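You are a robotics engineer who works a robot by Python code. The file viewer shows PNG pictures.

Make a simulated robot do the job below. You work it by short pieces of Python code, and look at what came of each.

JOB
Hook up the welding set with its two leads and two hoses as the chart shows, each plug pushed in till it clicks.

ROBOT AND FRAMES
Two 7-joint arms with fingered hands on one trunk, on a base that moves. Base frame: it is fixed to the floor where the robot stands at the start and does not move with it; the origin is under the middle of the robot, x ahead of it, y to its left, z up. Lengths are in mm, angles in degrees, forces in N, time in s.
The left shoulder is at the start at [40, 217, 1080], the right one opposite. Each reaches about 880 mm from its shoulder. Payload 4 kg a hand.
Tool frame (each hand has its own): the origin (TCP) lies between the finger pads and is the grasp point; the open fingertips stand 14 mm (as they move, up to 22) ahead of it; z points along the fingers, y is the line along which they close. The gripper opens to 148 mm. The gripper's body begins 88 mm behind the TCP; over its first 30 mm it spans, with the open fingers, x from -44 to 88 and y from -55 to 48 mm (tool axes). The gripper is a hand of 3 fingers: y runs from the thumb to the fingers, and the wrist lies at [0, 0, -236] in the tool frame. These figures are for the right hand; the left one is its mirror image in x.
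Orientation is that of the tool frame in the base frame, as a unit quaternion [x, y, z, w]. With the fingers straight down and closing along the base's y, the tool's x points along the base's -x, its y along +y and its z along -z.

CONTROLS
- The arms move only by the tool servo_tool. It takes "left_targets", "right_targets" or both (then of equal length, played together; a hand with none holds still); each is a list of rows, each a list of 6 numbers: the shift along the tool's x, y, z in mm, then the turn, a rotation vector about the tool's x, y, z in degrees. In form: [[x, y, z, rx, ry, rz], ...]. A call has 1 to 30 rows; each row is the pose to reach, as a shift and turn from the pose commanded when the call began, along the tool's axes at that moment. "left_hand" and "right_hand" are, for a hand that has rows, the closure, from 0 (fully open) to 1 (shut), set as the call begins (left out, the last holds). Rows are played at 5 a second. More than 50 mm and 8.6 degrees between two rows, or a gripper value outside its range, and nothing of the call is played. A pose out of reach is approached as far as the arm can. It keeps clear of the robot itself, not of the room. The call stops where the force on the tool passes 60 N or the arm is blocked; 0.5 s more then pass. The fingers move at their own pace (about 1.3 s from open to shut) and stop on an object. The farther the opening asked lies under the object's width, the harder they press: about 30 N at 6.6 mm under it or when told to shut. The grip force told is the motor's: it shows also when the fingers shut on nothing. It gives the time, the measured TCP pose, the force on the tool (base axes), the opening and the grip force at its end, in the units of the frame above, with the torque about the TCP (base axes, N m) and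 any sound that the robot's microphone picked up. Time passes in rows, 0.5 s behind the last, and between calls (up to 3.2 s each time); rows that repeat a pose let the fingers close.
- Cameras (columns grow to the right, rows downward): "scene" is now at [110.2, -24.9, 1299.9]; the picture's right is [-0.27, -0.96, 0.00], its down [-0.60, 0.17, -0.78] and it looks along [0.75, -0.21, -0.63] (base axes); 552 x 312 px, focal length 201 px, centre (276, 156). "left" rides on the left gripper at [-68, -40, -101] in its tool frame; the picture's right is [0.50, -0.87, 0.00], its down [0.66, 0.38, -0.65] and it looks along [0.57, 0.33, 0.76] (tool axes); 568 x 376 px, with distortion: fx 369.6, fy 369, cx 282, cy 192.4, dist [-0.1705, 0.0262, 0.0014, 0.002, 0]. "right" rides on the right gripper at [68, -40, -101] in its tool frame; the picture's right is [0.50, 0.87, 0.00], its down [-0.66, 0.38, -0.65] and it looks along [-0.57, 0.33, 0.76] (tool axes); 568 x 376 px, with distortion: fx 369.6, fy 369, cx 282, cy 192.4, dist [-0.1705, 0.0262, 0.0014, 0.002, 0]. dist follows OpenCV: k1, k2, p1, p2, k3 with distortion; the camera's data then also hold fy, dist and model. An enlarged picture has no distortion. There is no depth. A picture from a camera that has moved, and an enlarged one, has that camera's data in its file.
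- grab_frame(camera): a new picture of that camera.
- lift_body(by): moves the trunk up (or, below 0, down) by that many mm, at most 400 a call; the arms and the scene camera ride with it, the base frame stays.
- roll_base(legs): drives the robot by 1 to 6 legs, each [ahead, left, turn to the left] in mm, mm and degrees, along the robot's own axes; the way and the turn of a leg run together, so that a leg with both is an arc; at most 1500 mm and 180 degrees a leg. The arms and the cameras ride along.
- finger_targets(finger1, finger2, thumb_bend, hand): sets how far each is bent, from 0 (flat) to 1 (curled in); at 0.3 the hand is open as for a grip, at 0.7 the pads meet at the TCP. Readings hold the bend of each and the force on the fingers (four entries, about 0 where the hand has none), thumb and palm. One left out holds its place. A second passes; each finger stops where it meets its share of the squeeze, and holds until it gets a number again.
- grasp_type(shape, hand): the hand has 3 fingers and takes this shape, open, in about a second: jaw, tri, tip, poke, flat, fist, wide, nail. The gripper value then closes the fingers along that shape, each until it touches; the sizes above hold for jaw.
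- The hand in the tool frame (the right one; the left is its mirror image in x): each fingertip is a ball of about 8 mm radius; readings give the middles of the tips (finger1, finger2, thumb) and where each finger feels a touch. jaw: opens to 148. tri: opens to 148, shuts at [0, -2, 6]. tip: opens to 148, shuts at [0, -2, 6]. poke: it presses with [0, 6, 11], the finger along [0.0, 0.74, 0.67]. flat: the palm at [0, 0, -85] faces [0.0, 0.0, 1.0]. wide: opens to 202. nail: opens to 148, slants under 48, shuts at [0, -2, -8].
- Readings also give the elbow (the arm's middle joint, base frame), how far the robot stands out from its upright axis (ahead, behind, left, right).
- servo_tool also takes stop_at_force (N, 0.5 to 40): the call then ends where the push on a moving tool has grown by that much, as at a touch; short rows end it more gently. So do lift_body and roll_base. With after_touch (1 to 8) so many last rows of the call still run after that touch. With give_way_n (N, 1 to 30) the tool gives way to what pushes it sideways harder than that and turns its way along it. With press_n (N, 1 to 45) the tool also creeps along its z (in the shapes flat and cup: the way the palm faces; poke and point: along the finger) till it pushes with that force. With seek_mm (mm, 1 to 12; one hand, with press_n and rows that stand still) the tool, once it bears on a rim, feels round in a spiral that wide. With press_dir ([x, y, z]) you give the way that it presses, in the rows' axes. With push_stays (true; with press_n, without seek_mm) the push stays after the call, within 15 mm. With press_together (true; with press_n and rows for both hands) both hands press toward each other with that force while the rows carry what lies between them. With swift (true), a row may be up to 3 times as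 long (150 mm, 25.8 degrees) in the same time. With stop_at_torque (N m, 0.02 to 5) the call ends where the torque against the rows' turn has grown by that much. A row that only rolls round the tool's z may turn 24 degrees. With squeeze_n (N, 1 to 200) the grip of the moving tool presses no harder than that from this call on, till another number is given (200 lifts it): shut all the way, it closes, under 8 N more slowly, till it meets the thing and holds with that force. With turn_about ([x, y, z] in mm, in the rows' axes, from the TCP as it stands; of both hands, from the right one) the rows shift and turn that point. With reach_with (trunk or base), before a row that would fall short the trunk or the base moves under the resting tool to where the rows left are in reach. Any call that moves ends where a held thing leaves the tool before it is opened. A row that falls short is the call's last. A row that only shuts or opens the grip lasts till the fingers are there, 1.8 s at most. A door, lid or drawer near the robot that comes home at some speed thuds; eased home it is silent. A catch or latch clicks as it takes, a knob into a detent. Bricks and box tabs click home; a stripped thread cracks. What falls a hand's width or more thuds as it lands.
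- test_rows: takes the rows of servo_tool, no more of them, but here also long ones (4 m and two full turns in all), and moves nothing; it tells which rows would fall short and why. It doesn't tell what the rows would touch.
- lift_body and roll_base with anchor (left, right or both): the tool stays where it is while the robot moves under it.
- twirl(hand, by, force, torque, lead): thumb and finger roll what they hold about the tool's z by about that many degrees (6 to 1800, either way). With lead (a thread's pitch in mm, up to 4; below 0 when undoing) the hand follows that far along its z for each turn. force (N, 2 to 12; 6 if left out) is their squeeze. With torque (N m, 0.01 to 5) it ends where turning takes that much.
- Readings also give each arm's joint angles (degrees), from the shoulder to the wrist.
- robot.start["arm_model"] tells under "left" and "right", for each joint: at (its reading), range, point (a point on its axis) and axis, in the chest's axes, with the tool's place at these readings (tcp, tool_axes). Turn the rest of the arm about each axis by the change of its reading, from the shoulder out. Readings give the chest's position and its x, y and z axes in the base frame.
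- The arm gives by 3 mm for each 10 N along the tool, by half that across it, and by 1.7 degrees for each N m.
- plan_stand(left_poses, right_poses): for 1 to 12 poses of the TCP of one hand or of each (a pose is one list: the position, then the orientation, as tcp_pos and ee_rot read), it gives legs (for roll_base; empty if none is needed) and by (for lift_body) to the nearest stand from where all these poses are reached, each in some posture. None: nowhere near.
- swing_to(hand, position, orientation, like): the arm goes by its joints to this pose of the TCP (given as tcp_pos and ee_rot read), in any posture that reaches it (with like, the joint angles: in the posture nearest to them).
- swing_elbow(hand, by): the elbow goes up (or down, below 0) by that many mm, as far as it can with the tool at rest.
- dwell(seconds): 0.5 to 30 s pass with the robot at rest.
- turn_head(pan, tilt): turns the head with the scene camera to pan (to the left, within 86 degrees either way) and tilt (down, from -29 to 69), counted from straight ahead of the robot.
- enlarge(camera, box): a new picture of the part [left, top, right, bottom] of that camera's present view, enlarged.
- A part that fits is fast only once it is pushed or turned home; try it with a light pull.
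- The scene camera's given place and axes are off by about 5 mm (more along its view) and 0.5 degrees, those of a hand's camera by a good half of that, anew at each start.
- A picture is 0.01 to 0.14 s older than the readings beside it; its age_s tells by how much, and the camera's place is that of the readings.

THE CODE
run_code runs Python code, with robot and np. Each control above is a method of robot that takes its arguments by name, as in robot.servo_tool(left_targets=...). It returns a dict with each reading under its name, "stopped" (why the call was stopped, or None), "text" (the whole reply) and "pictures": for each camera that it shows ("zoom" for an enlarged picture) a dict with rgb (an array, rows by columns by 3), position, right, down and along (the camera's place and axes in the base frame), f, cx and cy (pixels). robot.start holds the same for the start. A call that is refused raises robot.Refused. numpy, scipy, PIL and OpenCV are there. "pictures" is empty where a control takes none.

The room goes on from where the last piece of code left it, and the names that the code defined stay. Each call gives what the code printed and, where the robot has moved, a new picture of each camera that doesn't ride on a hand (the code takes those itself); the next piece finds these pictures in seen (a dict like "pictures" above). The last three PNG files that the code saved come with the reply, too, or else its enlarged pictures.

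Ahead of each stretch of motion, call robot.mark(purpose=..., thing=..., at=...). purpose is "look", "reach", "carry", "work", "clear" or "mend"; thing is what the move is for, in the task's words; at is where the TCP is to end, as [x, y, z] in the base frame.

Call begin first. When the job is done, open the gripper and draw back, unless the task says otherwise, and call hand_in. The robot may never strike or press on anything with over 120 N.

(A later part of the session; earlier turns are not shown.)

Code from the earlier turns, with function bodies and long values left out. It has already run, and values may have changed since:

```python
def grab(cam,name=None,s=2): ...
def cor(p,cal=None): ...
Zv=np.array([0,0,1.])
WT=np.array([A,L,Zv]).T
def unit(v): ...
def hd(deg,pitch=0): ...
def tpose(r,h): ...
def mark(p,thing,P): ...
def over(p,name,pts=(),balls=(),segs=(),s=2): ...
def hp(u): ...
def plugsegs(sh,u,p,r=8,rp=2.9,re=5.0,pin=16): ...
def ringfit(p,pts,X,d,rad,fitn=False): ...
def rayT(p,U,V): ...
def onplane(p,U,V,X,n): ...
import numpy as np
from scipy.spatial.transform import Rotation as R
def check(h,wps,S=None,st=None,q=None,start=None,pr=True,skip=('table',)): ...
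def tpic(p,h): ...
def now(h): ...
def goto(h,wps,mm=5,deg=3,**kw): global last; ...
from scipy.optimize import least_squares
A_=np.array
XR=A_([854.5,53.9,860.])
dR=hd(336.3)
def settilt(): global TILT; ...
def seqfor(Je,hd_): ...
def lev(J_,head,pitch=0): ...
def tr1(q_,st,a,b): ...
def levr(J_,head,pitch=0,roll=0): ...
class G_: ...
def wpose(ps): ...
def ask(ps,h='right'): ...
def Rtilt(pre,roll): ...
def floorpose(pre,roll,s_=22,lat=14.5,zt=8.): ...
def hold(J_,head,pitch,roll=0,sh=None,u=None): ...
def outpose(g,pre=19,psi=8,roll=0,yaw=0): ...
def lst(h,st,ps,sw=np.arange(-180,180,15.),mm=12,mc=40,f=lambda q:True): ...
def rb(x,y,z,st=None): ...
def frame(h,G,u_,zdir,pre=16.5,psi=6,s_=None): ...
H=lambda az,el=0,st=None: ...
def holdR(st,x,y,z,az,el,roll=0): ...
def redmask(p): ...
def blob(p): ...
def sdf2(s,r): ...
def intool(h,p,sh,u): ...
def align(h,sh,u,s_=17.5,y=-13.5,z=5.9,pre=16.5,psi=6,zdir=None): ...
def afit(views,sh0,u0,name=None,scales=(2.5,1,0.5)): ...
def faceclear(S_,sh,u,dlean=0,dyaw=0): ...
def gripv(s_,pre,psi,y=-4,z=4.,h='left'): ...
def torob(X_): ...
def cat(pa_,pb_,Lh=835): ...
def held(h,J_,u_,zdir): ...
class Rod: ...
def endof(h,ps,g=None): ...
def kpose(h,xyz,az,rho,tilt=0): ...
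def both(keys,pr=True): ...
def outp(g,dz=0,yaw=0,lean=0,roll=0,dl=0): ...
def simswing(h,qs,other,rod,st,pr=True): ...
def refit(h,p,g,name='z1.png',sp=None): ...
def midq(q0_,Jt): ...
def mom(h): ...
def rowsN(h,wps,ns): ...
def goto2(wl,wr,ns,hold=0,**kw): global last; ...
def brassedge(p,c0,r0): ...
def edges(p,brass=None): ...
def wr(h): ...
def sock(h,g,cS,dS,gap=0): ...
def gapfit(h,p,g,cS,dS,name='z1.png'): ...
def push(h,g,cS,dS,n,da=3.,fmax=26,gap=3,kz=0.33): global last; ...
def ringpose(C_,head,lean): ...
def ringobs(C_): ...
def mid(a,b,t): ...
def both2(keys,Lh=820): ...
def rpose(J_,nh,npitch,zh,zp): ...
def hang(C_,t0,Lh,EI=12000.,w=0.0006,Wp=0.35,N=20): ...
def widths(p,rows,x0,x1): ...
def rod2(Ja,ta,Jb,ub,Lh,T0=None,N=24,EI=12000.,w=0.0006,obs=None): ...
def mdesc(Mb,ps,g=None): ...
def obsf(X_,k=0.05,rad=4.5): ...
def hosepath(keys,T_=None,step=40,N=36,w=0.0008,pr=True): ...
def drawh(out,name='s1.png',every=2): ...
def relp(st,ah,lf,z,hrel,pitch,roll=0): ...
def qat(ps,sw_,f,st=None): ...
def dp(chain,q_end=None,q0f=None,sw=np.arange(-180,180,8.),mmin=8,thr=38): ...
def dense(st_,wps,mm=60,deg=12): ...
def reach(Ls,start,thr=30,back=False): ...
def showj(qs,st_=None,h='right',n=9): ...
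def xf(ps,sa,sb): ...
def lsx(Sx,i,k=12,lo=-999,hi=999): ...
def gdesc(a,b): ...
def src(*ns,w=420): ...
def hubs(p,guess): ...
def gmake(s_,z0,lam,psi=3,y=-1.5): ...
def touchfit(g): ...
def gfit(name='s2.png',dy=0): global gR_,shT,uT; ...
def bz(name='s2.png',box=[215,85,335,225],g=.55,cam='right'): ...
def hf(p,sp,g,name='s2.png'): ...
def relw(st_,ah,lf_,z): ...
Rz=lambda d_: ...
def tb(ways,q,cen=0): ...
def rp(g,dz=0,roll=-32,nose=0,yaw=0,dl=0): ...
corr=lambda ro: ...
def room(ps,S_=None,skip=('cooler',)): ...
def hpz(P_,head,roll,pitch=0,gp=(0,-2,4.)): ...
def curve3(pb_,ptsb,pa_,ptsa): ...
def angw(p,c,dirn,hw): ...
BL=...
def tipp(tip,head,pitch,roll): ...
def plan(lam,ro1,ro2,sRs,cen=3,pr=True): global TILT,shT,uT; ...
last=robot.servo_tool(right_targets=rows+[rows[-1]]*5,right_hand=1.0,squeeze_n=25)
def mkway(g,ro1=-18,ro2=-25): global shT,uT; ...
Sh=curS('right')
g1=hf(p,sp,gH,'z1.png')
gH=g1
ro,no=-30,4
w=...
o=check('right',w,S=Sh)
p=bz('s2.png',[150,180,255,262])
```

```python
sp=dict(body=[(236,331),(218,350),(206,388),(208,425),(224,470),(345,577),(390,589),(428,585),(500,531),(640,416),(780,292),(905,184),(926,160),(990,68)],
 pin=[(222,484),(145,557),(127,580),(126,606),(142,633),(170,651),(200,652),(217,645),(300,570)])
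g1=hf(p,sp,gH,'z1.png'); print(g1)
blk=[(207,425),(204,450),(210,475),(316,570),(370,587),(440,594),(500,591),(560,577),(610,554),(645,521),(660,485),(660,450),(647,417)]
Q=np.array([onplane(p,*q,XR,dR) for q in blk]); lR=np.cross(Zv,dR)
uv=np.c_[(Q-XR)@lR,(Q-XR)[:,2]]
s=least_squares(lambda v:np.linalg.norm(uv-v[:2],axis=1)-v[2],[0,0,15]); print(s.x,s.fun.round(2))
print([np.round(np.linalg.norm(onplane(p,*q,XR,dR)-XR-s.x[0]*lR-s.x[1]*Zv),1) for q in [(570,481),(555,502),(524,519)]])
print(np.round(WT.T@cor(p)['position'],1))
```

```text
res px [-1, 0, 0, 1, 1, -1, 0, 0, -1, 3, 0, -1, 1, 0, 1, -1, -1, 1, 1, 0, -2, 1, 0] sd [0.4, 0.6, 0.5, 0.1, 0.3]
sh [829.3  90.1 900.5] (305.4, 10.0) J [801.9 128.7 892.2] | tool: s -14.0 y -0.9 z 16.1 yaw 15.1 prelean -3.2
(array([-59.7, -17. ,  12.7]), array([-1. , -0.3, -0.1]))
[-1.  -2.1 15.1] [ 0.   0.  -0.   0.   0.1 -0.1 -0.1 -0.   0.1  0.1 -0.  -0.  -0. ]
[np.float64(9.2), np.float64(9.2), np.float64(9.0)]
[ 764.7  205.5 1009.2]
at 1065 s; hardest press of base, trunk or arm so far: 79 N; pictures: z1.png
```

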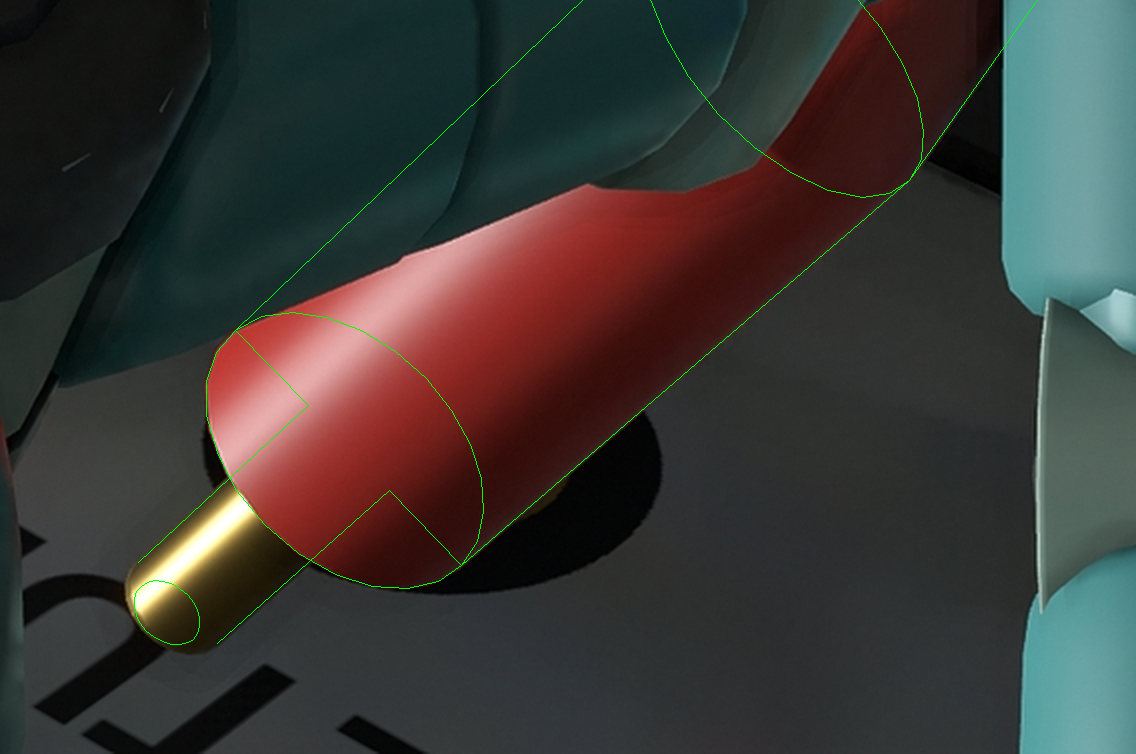

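```python
gH=g1; cR=A_([853.8,53.5,858.4])
def rq(g,gap,roll=-30,nose=0,yaw=0,dz=0,dl=0,c=None):
    "pose with the pin's tip (16-gap) into the socket, camera terms"
    c=cR if c is None else c; u_=hd(336.3+yaw,nose); tip=c+(16-gap)*dR+Zv*dz+lR*dl; return hold(tip-64*u_,336.3+yaw,nose,roll,*g)
for psi in (15,20,25):
    g=gmake(-14,16.1,-3.2,psi,-0.9); print(psi,np.round(g[0],1),np.round(g[1],2))
    for ro in (-22,-26,-30):
        w=[rq(g,25,ro,4,-12,3),rq(g,16,ro,3,-6),rq(g,7,ro,2),rq(g,0,ro,2)]
        print('  ',ro,[room(x,Sh) for x in w]); o=check('right',w,S=Sh)
```

```text
15 [-59.8 -16.9  12.6] [-1.  -0.3 -0.1]
   -22 ['10torch4/face30', '10torch4/face28', '11torch4/face24', '16ribR32/face17']
check {'err': 0.3, 'arm': (40.0, 'cooler', 12, 9), 'hand': (10.1, 'torch', 4, 5), 'marg': 3} [  13.   85. -144.   63.  -89.  -28.  137.] sw -135
   -26 ['12torch4/face29', '12torch4/face27', '12torch4/face24', '19torch4/face17']
check {'err': 0.2, 'arm': (34.4, 'cooler', 12, 9), 'hand': (11.8, 'torch', 4, 6), 'marg': 3} [  17.   87. -143.   67.  -78.  -21.  119.] sw -139
   -30 ['14torch4/face26', '14torch4/face26', '14torch4/face24', '20torch4/face17']
check {'err': 0.3, 'arm': (28.3, 'cooler', 12, 8), 'hand': (13.5, 'torch', 4, 5), 'marg': 30} [  -4.   88. -116.   71.  -53.  -15.   88.] sw -145
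20 [-58.2 -22.1  12.6] [-0.9 -0.3 -0.1]
   -22 ['8torch4/face32', '8torch4/face30', '9torch4/face24', '13ribR32/face17']
check {'err': 0.2, 'arm': (40.1, 'cooler', 12, 10), 'hand': (7.9, 'torch', 4, 5), 'marg': 3} [  13.   85. -144.   63.  -89.  -29.  132.] sw -135
   -26 ['10torch4/face30', '10torch4/face29', '11torch4/face24', '17torch4/face16']
check {'err': 0.3, 'arm': (34.5, 'cooler', 12, 10), 'hand': (9.8, 'torch', 4, 7), 'marg': 3} [  17.   87. -143.   67.  -78.  -21.  114.] sw -139
   -30 ['12torch4/face27', '12torch4/face26', '12torch4/face23', '18torch4/face16']
check {'err': 0.3, 'arm': (28.4, 'cooler', 12, 9), 'hand': (11.5, 'torch', 4, 6), 'marg': 32} [  -7.   88. -114.   71.  -53.  -15.   83.] sw -145
25 [-56.1 -27.1  12.6] [-0.9 -0.4 -0.1]
   -22 ['6torch4/face34', '6torch4/face30', '8torch4/face23', '13ribR32/face16']
check {'err': 0.2, 'arm': (40.1, 'cooler', 12, 11), 'hand': (5.8, 'torch', 4, 6), 'marg': 3} [  13.   85. -144.   63.  -89.  -28.  127.] sw -135
   -26 ['8torch4/face32', '8torch4/face29', '9torch4/face23', '16torch4/face16']
check {'err': 0.2, 'arm': (34.5, 'cooler', 12, 11), 'hand': (7.9, 'torch', 4, 6), 'marg': 3} [  17.   87. -143.   67.  -78.  -21.  109.] sw -139
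   -30 ['10torch4/face27', '10torch4/face26', '10torch4/face23', '17torch4/face16']
check {'err': 0.2, 'arm': (28.4, 'cooler', 12, 10), 'hand': (9.7, 'torch', 4, 7), 'marg': 34} [  -8.   89. -112.   71.  -53.  -15.   78.] sw -145
at 1065 s; hardest press of base, trunk or arm so far: 79 N; pictures: none, as the robot has not moved
```

```python
g=gmake(-14,16.1,-3.2,19,-0.9)
w1=rq(g,25,-31,4,-11,3); o=check('right',[w1],S=Sh)
if o['ok']:
    mark('carry','red hose plug to COOLER RETURN',w1[0])
    goto('right',[w1],mm=4,deg=2,stop_at_force=4)
    print(last['stopped'],wr('right'))
    p=grab('right','s1.png'); ps=grab('scene','s3.png'); p=bz('s2.png',[135,170,255,265])
```

```text
check {'err': 0.2, 'arm': (31.4, 'cooler', 12, 4), 'hand': (11.2, 'torch', 4, 4), 'marg': 38} [ -10.   90. -109.   76.  -32.  -12.   71.] sw -147
right stop None t 1068.4 P [789.1 110.7 870.1] F [1.  3.  0.9] T [ 0.1 -0.1 -0.1] q [  -9.   90. -110.   76.  -34.  -13.   72.] sw -147 elbow [ 971.  320. 1301.] 
  >> right joints allow a turn about the tool's z of: [100.0, -240.0]
  >> hardest press of base, trunk or arm so far: 79 N
  >> stops so far: 2
right tips [[-0.6, 4.0, 2.0], [-6.4, 4.1, 7.1], [-0.3, -9.9, 7.6]] bend [0.73, 0.7, 0.7] ff [0.0, 0.0, 0.0, 0.0, 0.1, 0.0] w 0.0 gf 24.8
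None (array([1. , 3. , 0.9]), array([ 51.1, -56.5, -70. ]))
at 1068 s; hardest press of base, trunk or arm so far: 79 N; pictures: scene, s1.png, s3.png, s2.png
```

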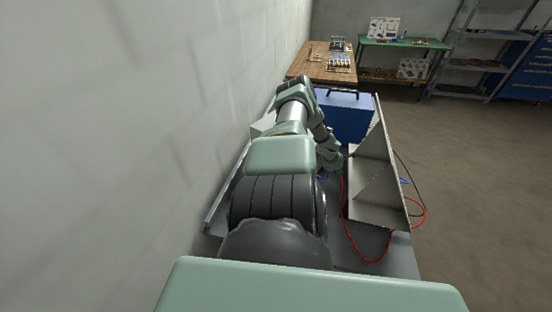

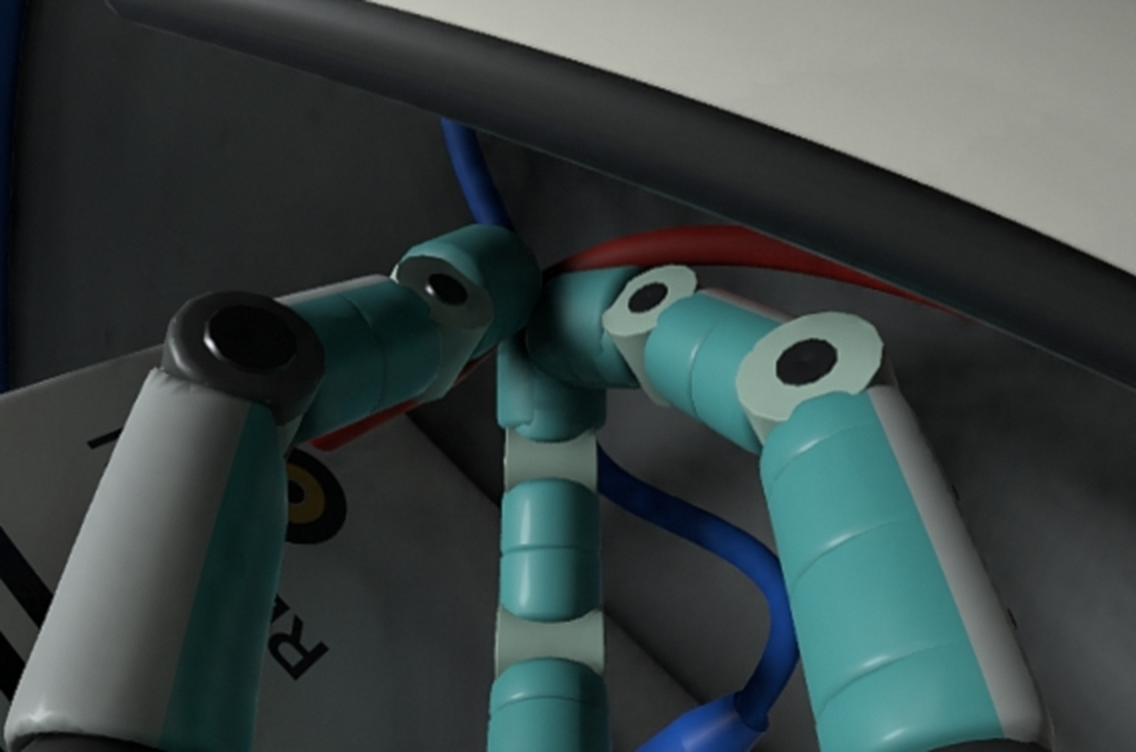

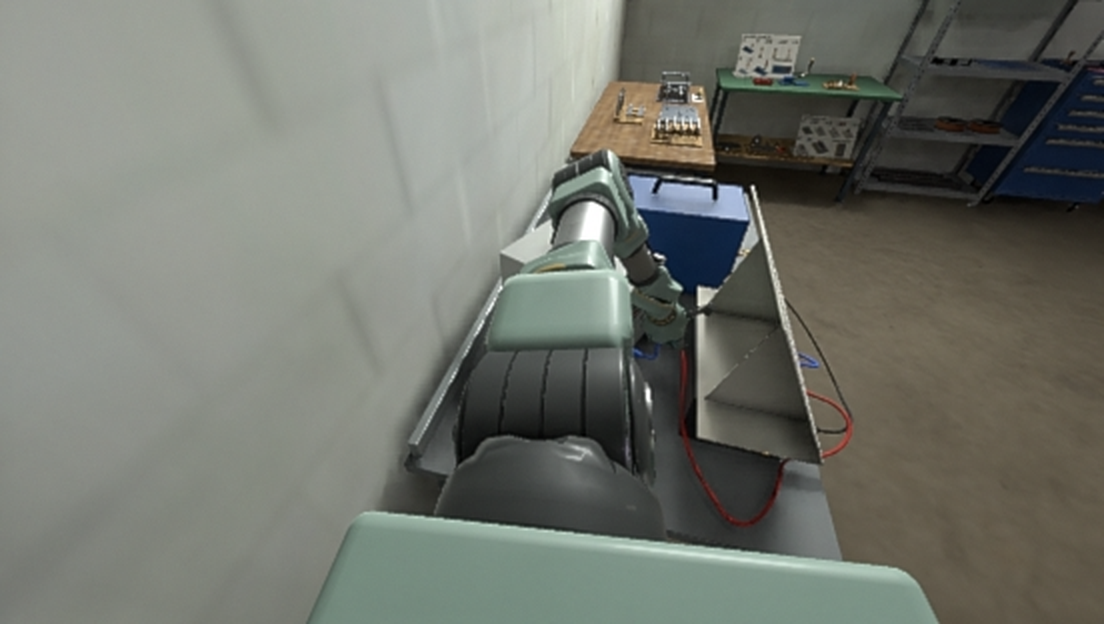

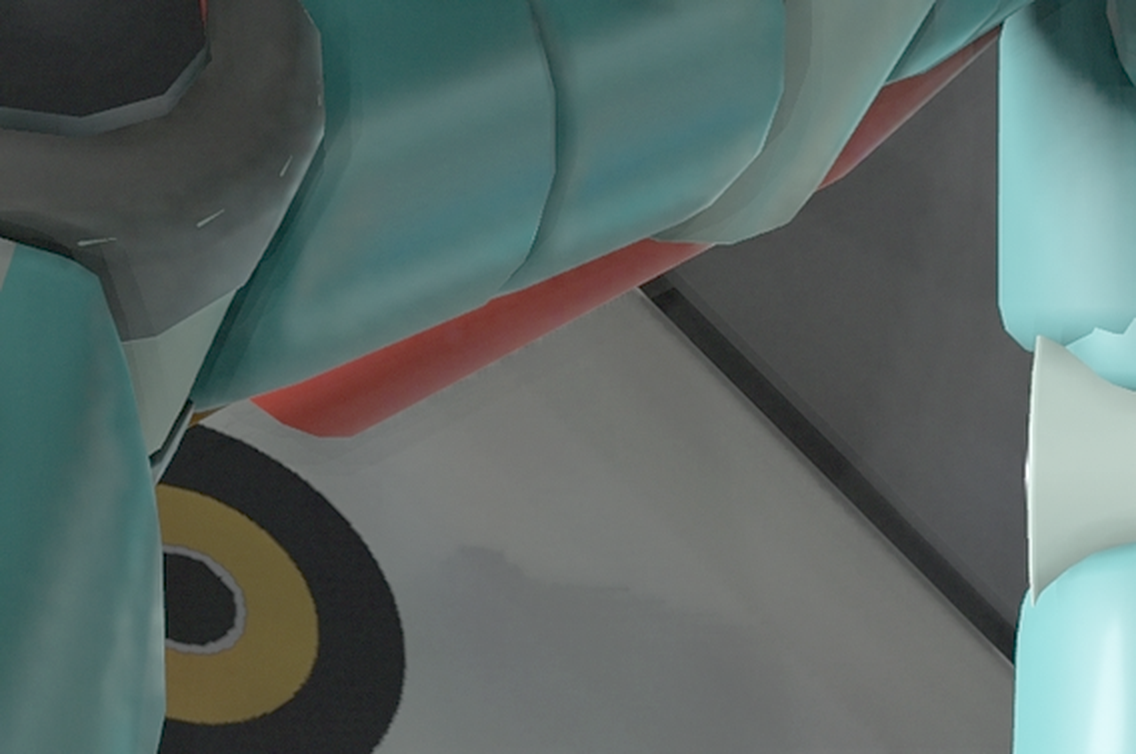

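```python
c_,_=ringfit(p,[(160,484),(200,491),(250,517),(290,556),(312,600),(317,640),(305,682),(270,711),(220,723),(165,718)],cR,dR,9.15)
c2_,_=ringfit(p,[(205,426),(270,455),(330,498),(375,556),(400,620),(405,665),(396,715),(376,752)],cR,dR,15.1)
sp=dict(body=[(252,398),(281,422),(318,435),(354,435),(440,390),(560,327),(640,286),(712,246),(842,177),(900,124),(995,42)],pin=[(195,423),(222,408)])
P_,R_=tpic(p,'right')
for psi in (28,34):
    g0=gmake(-14,16.1,-1,psi,-0.9); g1=hf(p,sp,g0,'z1.png'); tip=P_+R_@(g1[0]+16*g1[1]); print('tip rel',np.round([(tip-c_)@dR,(tip-c_)@lR,(tip-c_)[2]],1))
```

```text
ring [854.2  54.3 858.8] (336.3, 0.0) rms 0.08
ring [854.   54.6 859. ] (336.3, 0.0) rms 0.11
res px [0, 1, -1, -1, -1, 0, 1, -1, 1, -1, 1, 1, 1] sd [1.9, 1.8, 2.4, 0.3, 2.7]
sh [830.8  59.8 859.8] (317.2, 7.8) J [795.9  92.1 853.3] | tool: s -17.7 y 3.2 z 20.7 yaw 28.3 prelean -2.2
tip rel [-8.6 -9.6  3.2]
res px [59, 33, -2, -37, -112, -79, -58, -36, 0, 38, 117, 3, 11] sd [7.8, 7.9, 11.1, 4.4, 30.4]
sh [835.9  66.6 860.1] (301.9, 20.3) J [812.1 104.8 843.5] | tool: s -41.4 y 44.2 z 22.6 yaw 47.4 prelean -5.8
tip rel [-9.2 -4.6  6.9]
at 1068 s; hardest press of base, trunk or arm so far: 79 N; pictures: z1.png
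```

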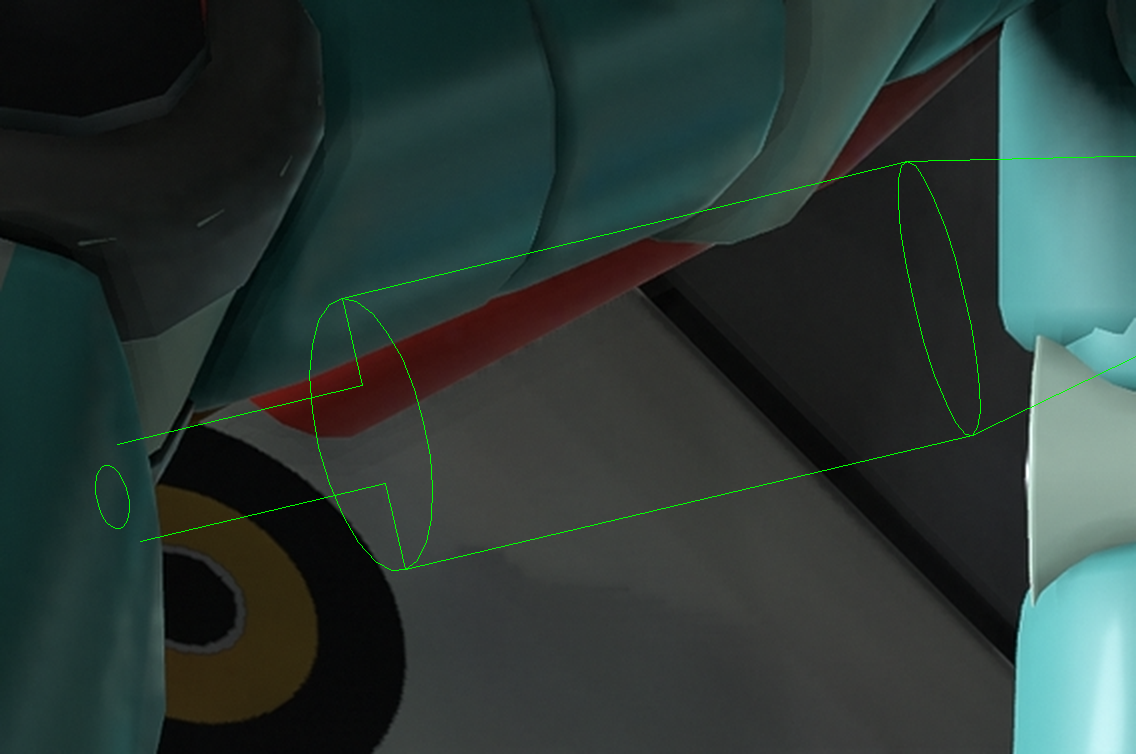

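```python
cR=A_([854.1,54.4,858.9])
HP=A_([0,-1.1,15.9])
def outl(p,sh,u,pts,part):
    "signed px distance of display points from the plug's outline"
    out=[]
    for q in pts:
        o_,dv=rayT(p,*q); dv=unit(dv); J_=sh-48*u; t0=dv@(J_+32*u-o_); T=t0+np.arange(-45,45,0.1)
        X_=o_+T[:,None]*dv-J_; s=X_@u; d_=sdf2(s,np.linalg.norm(X_-s[:,None]*u,axis=-1)); out.append(d_.min()*p['f']*2/t0)
    return np.array(out)
def pfit(p,pts,psi,lam,name='z1.png',sd=0.6,c=None):
    c=cR if c is None else c; P_,R_=tpic(p,'right')
    def un(v): return gmake(-13.8+v[2],HP[2]+v[3],v[1],v[0],HP[1]+v[4])
    def res(v):
        g=un(v); return np.r_[outl(p,P_+R_@g[0],R_@g[1],pts,0)/1.5,v[2:]/sd]
    s=least_squares(res,[psi,lam,0,0,0],diff_step=None,x_scale=[1,1,.5,.5,.5],jac='3-point'); g=un(s.x); sh,u=P_+R_@g[0],R_@g[1]; tip=sh+16*u; hp_=sh-61.8*u
    f=lambda x:np.round([(x-c)@dR,(x-c)@lR,(x-c)[2]],1)
    print('yaw,lean,ds,dz,dy',s.x.round(1),'res',np.round(s.fun[:-3]*1.5).astype(int),'\n head,pitch',hp(u),'tip',f(tip),'hold',f(hp_))
    if name: over(p,name,segs=plugsegs(sh,u,p,8.05,2.9,5.0,16))
    return g
pts=sp['body']+sp['pin']
g1=pfit(p,pts,28,-2)
```

```text
yaw,lean,ds,dz,dy [26.7  0.2  0.3 -0.2  0.8] res [ 0  1  0  0 -2 -1  1 -1  0 -1  2  1  1] 
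 head,pitch (317.4, 4.9) tip [-11.   -8.7   4.7] hold [-84.3  16.5  -2. ]
at 1068 s; hardest press of base, trunk or arm so far: 79 N; pictures: z1.png
```

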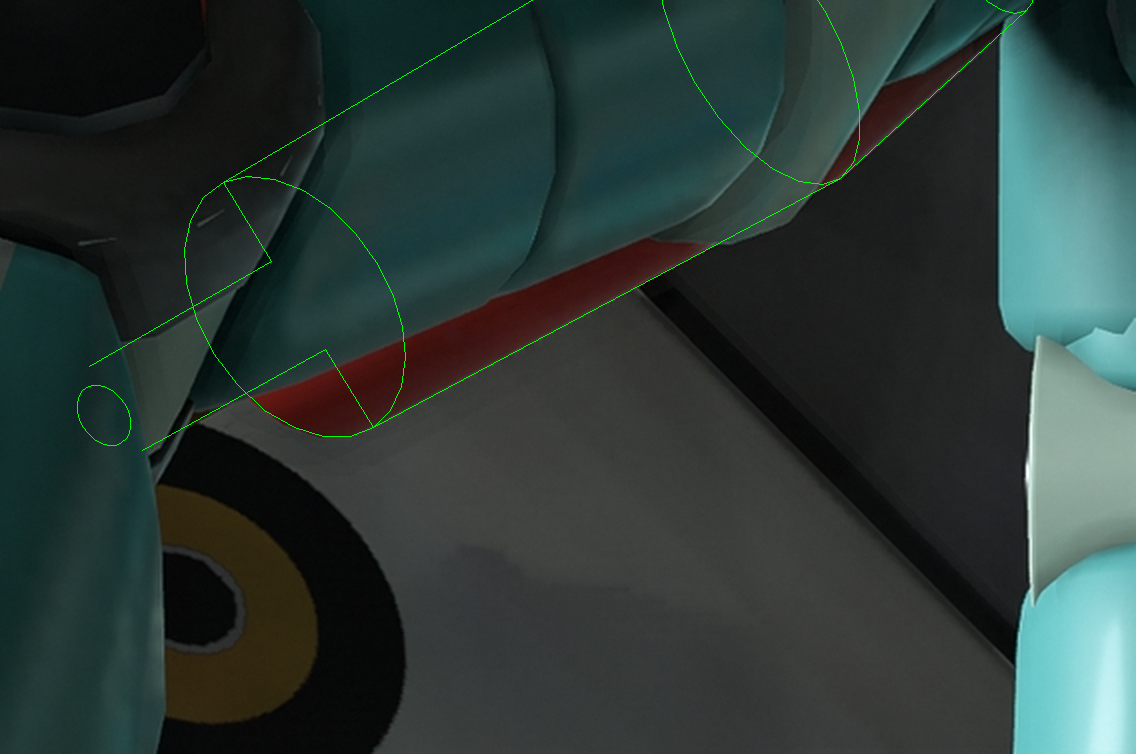

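```python
def hmove(dd,dl,dz,yaw=0,nose=0,base=None):
    "pose with the hose hold shifted along the socket's axes and the hand turned about the hold"
    P0,R0=base or now('right'); h0=P0+R0@HP; Q=R.from_rotvec(np.radians(Zv*yaw-lR*nose)).as_matrix(); R1=Q@R0
    return h0+dR*dd+lR*dl+Zv*dz-R1@HP,R1
w2=hmove(5.5,3.9,-2,4,-2.5); print(room(w2,Sh)); o=check('right',[w2],S=Sh)
if o['ok']:
    mark('carry','red hose plug to COOLER RETURN',w2[0])
    goto('right',[w2],mm=2.5,deg=1.5,stop_at_force=3)
    print(last['stopped'],wr('right'))
    p=bz('s2.png',[135,170,255,265])
```

```text
18torch4/face20
check {'err': 0.1, 'arm': (25.4, 'cooler', 12, 0), 'hand': (17.7, 'torch', 4, 0), 'marg': 38} [  -8.   90. -109.   77.  -22.  -12.   54.] sw -149
right stop None t 1069.9 P [794.1 110.  869.1] F [-0.7  2.2 -0.2] T [ 0.  -0.  -0.1] q [  -8.   90. -109.   77.  -25.  -12.   58.] sw -149 elbow [ 972.  318. 1303.] 
  >> right joints allow a turn about the tool's z of: [110.0, -230.0]
  >> hardest press of base, trunk or arm so far: 79 N
  >> stops so far: 2
right tips [[-0.6, 4.0, 2.0], [-6.1, 4.0, 6.0], [-0.3, -9.9, 7.6]] bend [0.73, 0.7, 0.7] ff [0.0, 0.0, 0.0, 0.0, 0.1, 0.0] w 0.0 gf 24.7
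None (array([-0.7,  2.2, -0.2]), array([ 44.3,  -6. , -70. ]))
at 1070 s; hardest press of base, trunk or arm so far: 79 N; pictures: scene, s2.png
```

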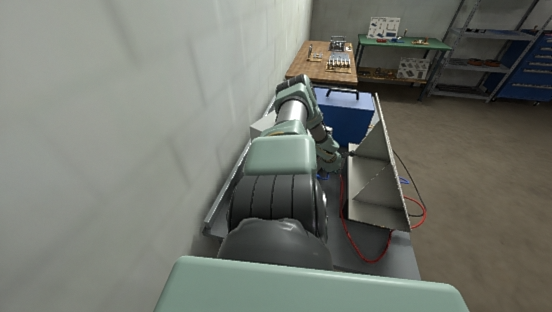

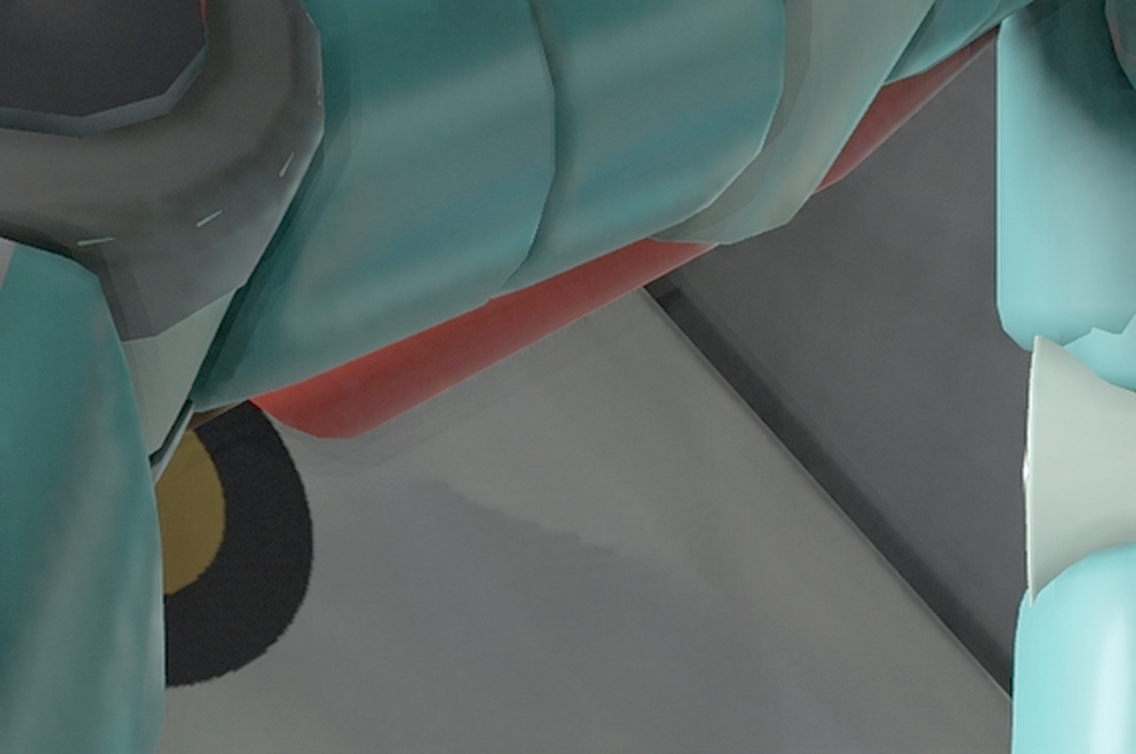

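```python
def ringon(p,pts,rad,c=None):
    "ring centre on the known face plane"
    c=cR if c is None else c; Q=np.array([onplane(p,*q,c,dR) for q in pts]); uv=np.c_[(Q-c)@lR,(Q-c)[:,2]]
    s=least_squares(lambda v:np.linalg.norm(uv-v[:2],axis=1)-rad,[0,0]); print('ring shift l,z',s.x.round(2),'rms %.2f'%np.sqrt(np.mean(s.fun**2))); return c+s.x[0]*lR+s.x[1]*Zv
ca=ringon(p,[(272,420),(296,465),(310,510),(313,555),(305,600),(285,640),(250,668),(210,683),(170,688)],15.1)
cb=ringon(p,[(193,433),(212,462),(224,500),(222,540),(207,572),(185,590),(167,595)],9.15)
pts=[(252,400),(281,424),(318,437),(354,437),(440,392),(560,329),(640,289),(715,248),(840,181),(900,126),(995,44),(195,427),(222,412),(243,401)]
g1=pfit(p,pts,26,0,c=(ca+cb)/2)
```

```text
ring shift l,z [-0.5  0.7] rms 0.12
ring shift l,z [-0.6  0.8] rms 0.06
yaw,lean,ds,dz,dy [26.4  0.5  0.1 -0.4  0.8] res [ 0  1  0 -1 -3 -2  1  0  0  0  2  1  1  2] 
 head,pitch (321.1, 2.2) tip [-4.3 -1.1 -0.1] hold [-79.3  19.2  -3.1]
at 1070 s; hardest press of base, trunk or arm so far: 79 N; pictures: z1.png
```

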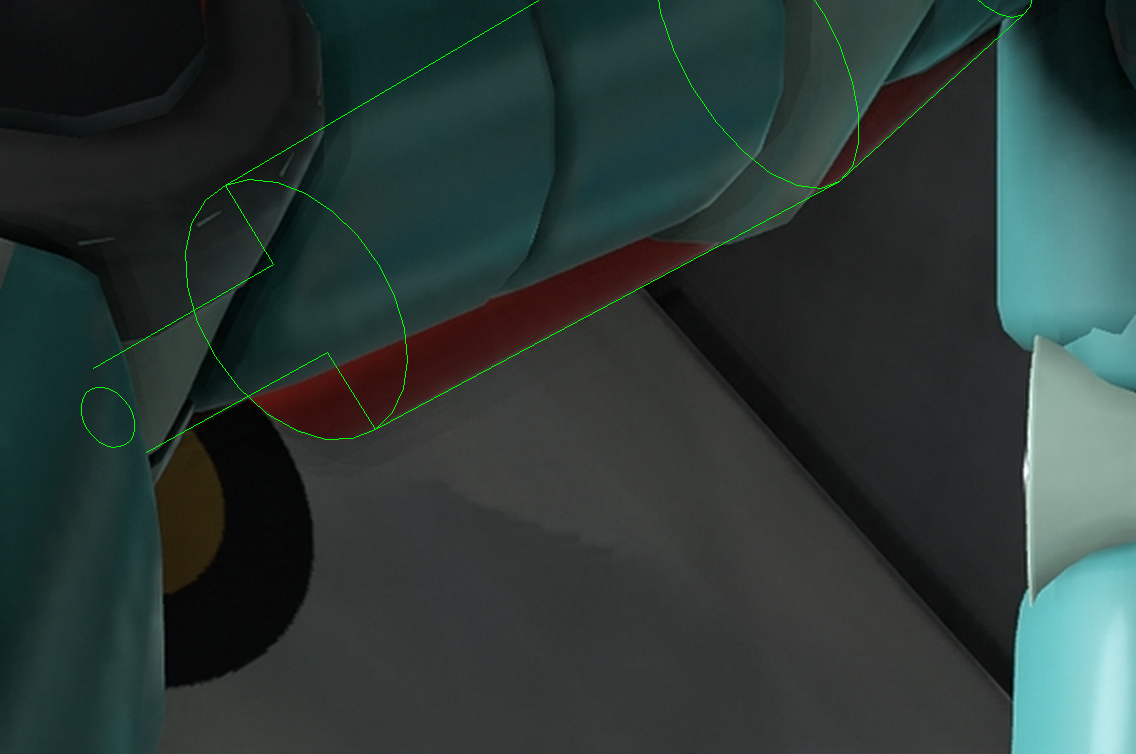

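```python
cR=(ca+cb)/2; b_=now('right')
W0=wr('right'); print(W0)
mark('work','red hose plug into COOLER RETURN',hmove(8,2,.6,base=b_)[0])
goto('right',[hmove(1.5,2,.6,base=b_),hmove(8,2,.6,base=b_)],mm=1.5,deg=1.5,stop_at_force=3,hold=2)
def hrel():
    P_,R_=tpose(last,'right'); x=P_+R_@HP-cR; F_,T_=wr('right'); F_=F_-W0[0]; return 'hold',np.round([x@dR,x@lR,x[2]],1),'F(push,left,up)',np.round([-F_@dR,F_@lR,F_[2]],1),'T',np.round(T_)
print(last['stopped'],hrel())
p=bz('s2.png',[135,170,255,265])
```

```text
(array([-0.7,  2.2, -0.2]), array([ 44.3,  -6. , -70. ]))
right stop None t 1071.9 P [801.3 107.8 870.2] F [-0.8  1.8  0.4] T [ 0.  -0.  -0.1] q [  -8.   91. -108.   77.  -20.  -10.   51.] sw -150 elbow [ 971.  321. 1305.] 
  >> left_mean force: [-0.11, -0.01, 0.39]
  >> right_mean force: [-0.31, 1.77, 0.5]
  >> right joints allow a turn about the tool's z of: [120.0, -220.0]
  >> hardest press of base, trunk or arm so far: 79 N
  >> stops so far: 2
right tips [[-0.6, 4.0, 2.0], [-6.1, 4.0, 6.0], [-0.3, -9.9, 7.6]] bend [0.73, 0.7, 0.7] ff [0.0, 0.0, 0.1, 0.1, 0.1, 0.0] w 0.0 gf 25.1
None ('hold', array([-71.1,  19.1,  -2.5]), 'F(push,left,up)', array([-0.1, -0.7,  0.7]), 'T', array([  10.,  -28., -100.]))
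at 1072 s; hardest press of base, trunk or arm so far: 79 N; pictures: scene, s2.png
```

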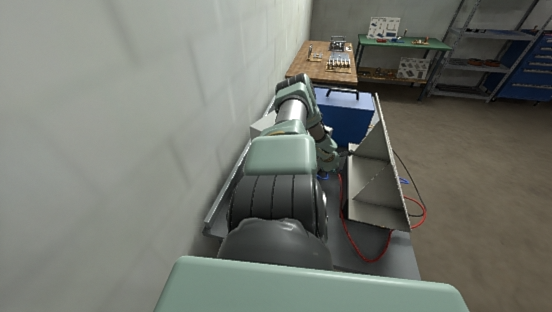

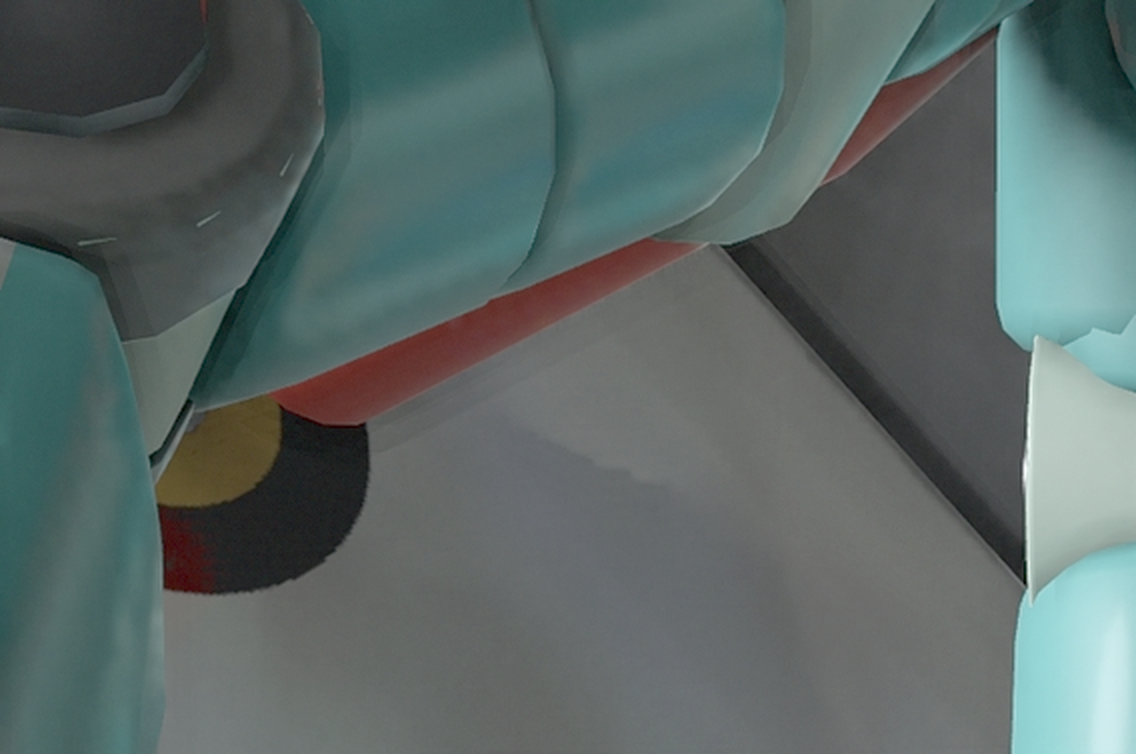

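```python
ca=ringon(p,[(367,430),(370,465),(362,505),(340,545),(305,575),(260,591),(215,594),(170,589)],15.1)
cb=ringon(p,[(277,405),(281,435),(272,465),(250,490),(215,505),(180,506),(160,502)],9.15)
pts=[(272,395),(298,414),(332,425),(366,424),(440,385),(560,321),(640,279),(705,245),(842,176),(900,124),(995,42)]
g1=pfit(p,pts,26,0,c=(ca+cb)/2); print(last['right_mean force'])
```

```text
ring shift l,z [ 0.7 -0.3] rms 0.09
ring shift l,z [ 0.7 -0.3] rms 0.11
yaw,lean,ds,dz,dy [26.9  0.4  0.7  0.2  1. ] res [-1  0  0  1  0 -1 -1 -1  2 -1  1] 
 head,pitch (320.6, 2.6) tip [ 2.9 -0.2 -0.2] hold [-71.9  20.7  -3.7]
[-0.31, 1.77, 0.5]
at 1072 s; hardest press of base, trunk or arm so far: 79 N; pictures: z1.png
```

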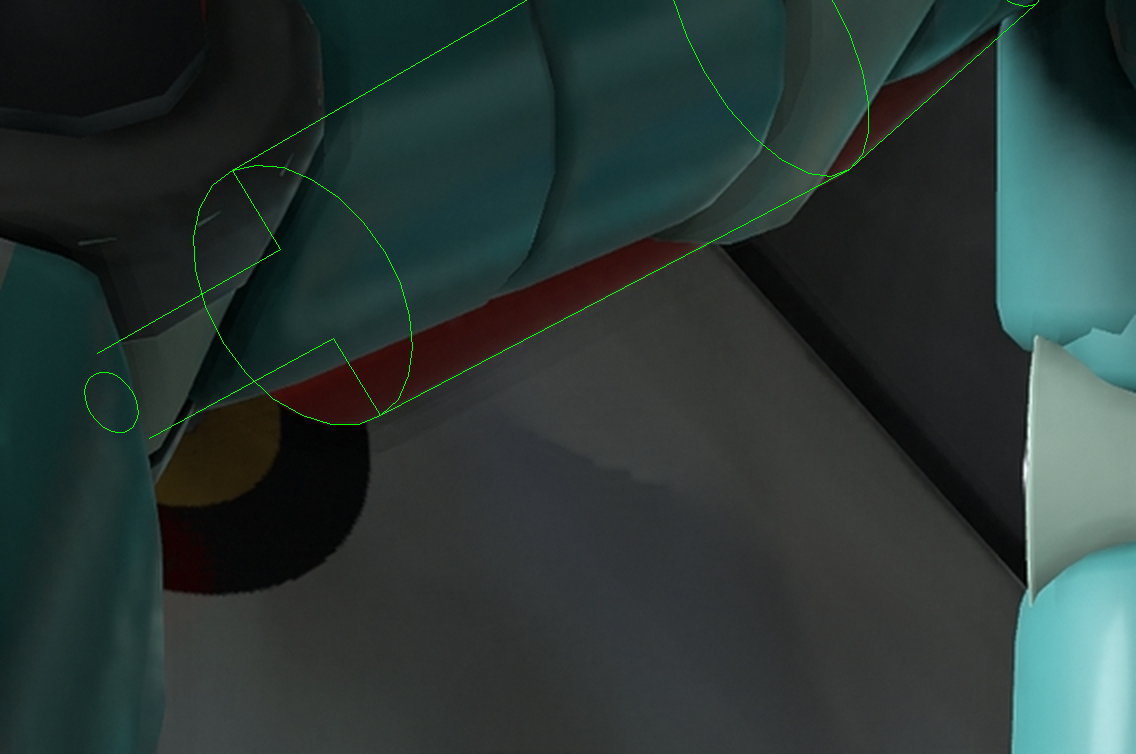

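```python
cR=(ca+cb)/2; b_=now('right')
ws=[hmove(-0.3,-6.7,1.2,1.7,base=b_),hmove(0.3,-13.7,2.4,3.4,base=b_),hmove(2.9,-20.5,3.7,5,base=b_)]
print([room(x,Sh) for x in ws]); o=check('right',ws,S=Sh)
if o['ok']:
    mark('work','red hose plug into COOLER RETURN',ws[-1][0])
    goto('right',ws,mm=2,deg=1.5,stop_at_force=5,hold=2)
    print(last['stopped'],hrel())
    p=bz('s2.png',[135,170,255,265])
```

```text
['21torch4/face18', '17torch4/face20', '15torch4/face20']
check {'err': 0.2, 'arm': (24.4, 'cooler', 12, 0), 'hand': (15.4, 'torch', 4, 2), 'marg': 37} [  -9.   89. -110.   73.  -44.  -13.   75.] sw -146
right stop None t 1075.0 P [795.5  91.2 870.2] F [-3.5  3.4 -0.8] T [ 0.   0.  -0.1] q [ -10.   89. -110.   73.  -43.  -13.   73.] sw -146 elbow [ 973.  321. 1296.] 
  >> left_mean force: [-0.25, -0.35, -0.55]
  >> right_mean force: [-1.31, 4.73, -0.39]
  >> right joints allow a turn about the tool's z of: [100.0, -250.0]
  >> hardest press of base, trunk or arm so far: 79 N
  >> stops so far: 2
right tips [[0.6, 3.2, 1.9], [-5.5, 3.6, 5.7], [-0.1, -5.4, 6.4]] bend [0.73, 0.7, 0.71] ff [0.1, 0.0, 0.0, 0.0, 0.0, 0.0] w 0.0 gf 25.0
None ('hold', array([-69.1,   0.8,  -2.2]), 'F(push,left,up)', array([ 2.7,  0.8, -0.2]), 'T', array([ 16.,  16., -80.]))
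at 1075 s; hardest press of base, trunk or arm so far: 79 N; pictures: scene, s2.png
```

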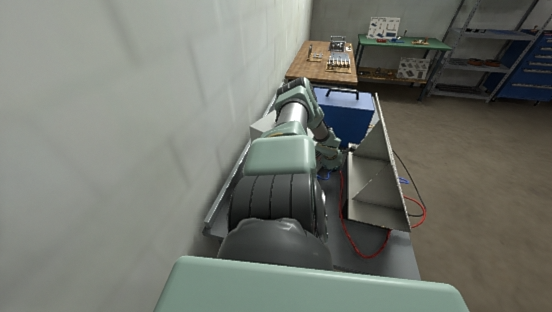

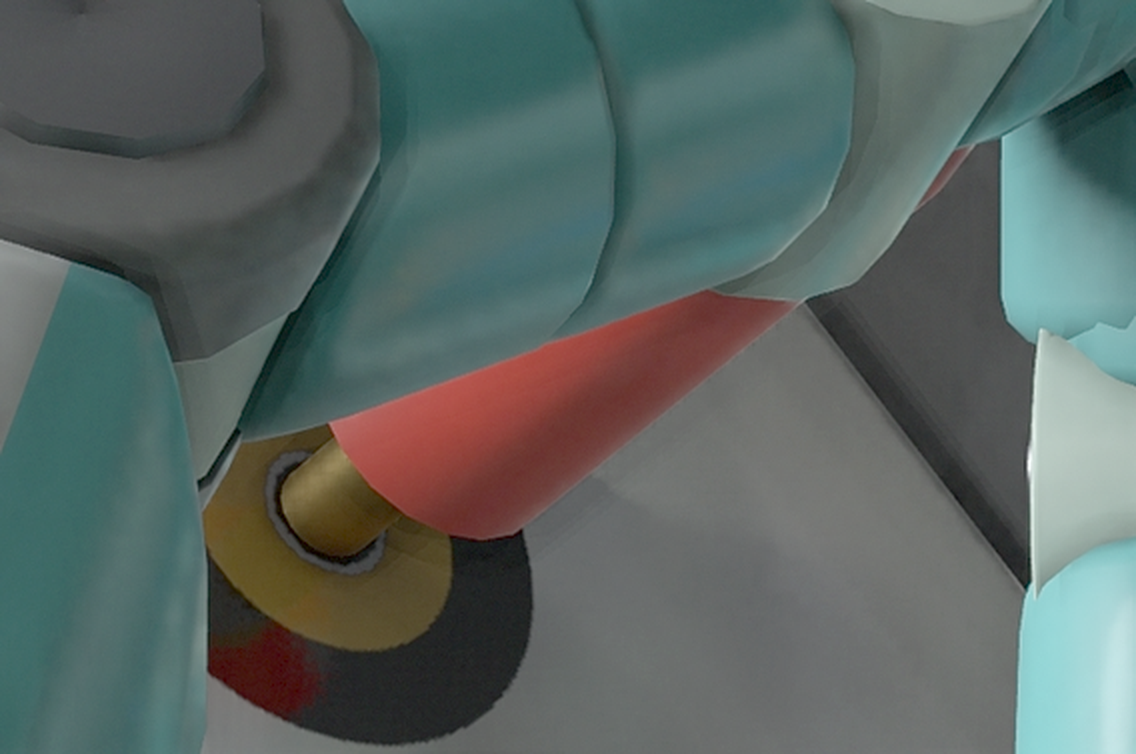

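```python
ca=ringon(p,[(523,535),(533,590),(526,650),(500,700),(455,733),(395,745),(330,735),(270,712),(212,673)],15.1)
cb=ringon(p,[(451,545),(450,585),(435,622),(405,645),(360,651),(310,639),(260,610),(222,572),(207,545)],9.15)
cR=(ca+cb)/2
pts=[(331,424),(343,452),(367,484),(402,512),(447,533),(487,541),(520,531),(600,465),(700,383),(793,305),(918,211),(945,184),(973,148),(328,443),(295,470),(398,518),(368,545)]
g1=pfit(p,pts,17,-2,sd=1.5)
g2=pfit(p,pts,17,-2,sd=0.5,name=None)
print(last['right_mean force'], last['right_fingertips'])
```

```text
ring shift l,z [-0.   0.1] rms 0.09
ring shift l,z [0.  0.1] rms 0.07
yaw,lean,ds,dz,dy [18.1 -2.7 -3.4  4.8  3.2] res [ -3 -18 -40  -2  -2   3   7   3  -1  -6  -2   2   2  -1  -1   3  10] 
 head,pitch (335.1, 0.1) tip [10.  -1.1 -5.3] hold [-67.8   0.6  -5.4]
yaw,lean,ds,dz,dy [16.5  0.4 -0.9  0.   0.6] res [ -4 -19 -40  -2  -2   4   6   2  -2  -7  -2   3   3  -2  -2   3  10] 
 head,pitch (334.8, -3.4) tip [ 8.3 -1.  -4.8] hold [-69.3   1.   -0.2]
[-1.31, 4.73, -0.39] [[0.6, 3.2, 1.9], [-5.5, 3.6, 5.7], [-0.1, -5.4, 6.4]]
at 1075 s; hardest press of base, trunk or arm so far: 79 N; pictures: z1.png
```

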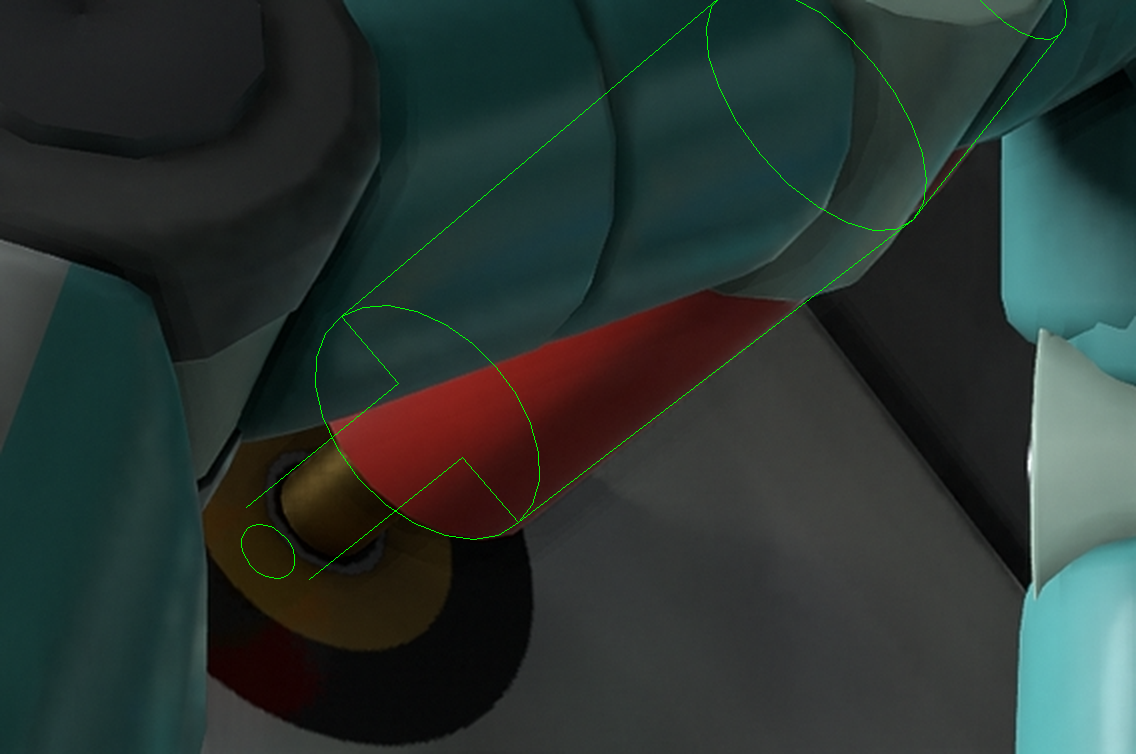

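```python
def infit(p,rim,side,gap=7,name='z1.png',c=None):
    "plug whose axis passes the mouth; rim: points on the shoulder's edge; side: points on the outline"
    c=cR if c is None else c; P_,R_=tpic(p,'right')
    def un(v): u=hd(336.3+v[1],v[2]); return c+v[3]*lR+v[4]*Zv-v[0]*u,u
    def res(v):
        sh,u=un(v); r1=[(np.linalg.norm(onplane(p,*q,sh,u)-sh)-8.05)*15 for q in rim]
        return np.r_[r1,outl(p,sh,u,side,0),v[3:]/0.25*1.5]/1.5
    s=least_squares(res,[gap,0,0,0,0],jac='3-point',diff_step=None); sh,u=un(s.x); print('gap,yaw,pitch,dl,dz',s.x.round(1),'res',np.round(s.fun*1.5).astype(int))
    if name: over(p,name,segs=plugsegs(sh,u,p,8.05,2.9,5.0,16))
    return intool('right',p,sh,u)
g1=infit(p,[(331,424),(343,452),(367,484),(402,512),(447,533),(487,541),(520,531)],[(600,465),(700,383),(793,305),(918,211),(945,184),(973,148),(328,443),(295,470),(398,518),(368,545)])
```

```text
gap,yaw,pitch,dl,dz [10.5  0.1  1.5  0.1  0. ] res [-3  1  2  1 -1  1  0 -1 -2 -3  2  0  1  1  2  1  3  0  0]
sh [844.6  58.8 859.2] (336.4, 1.5) J [800.6  78.  857.9] | tool: s -11.8 y -0.6 z 18.0 yaw 17.6 prelean -4.6
at 1075 s; hardest press of base, trunk or arm so far: 79 N; pictures: z1.png
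```

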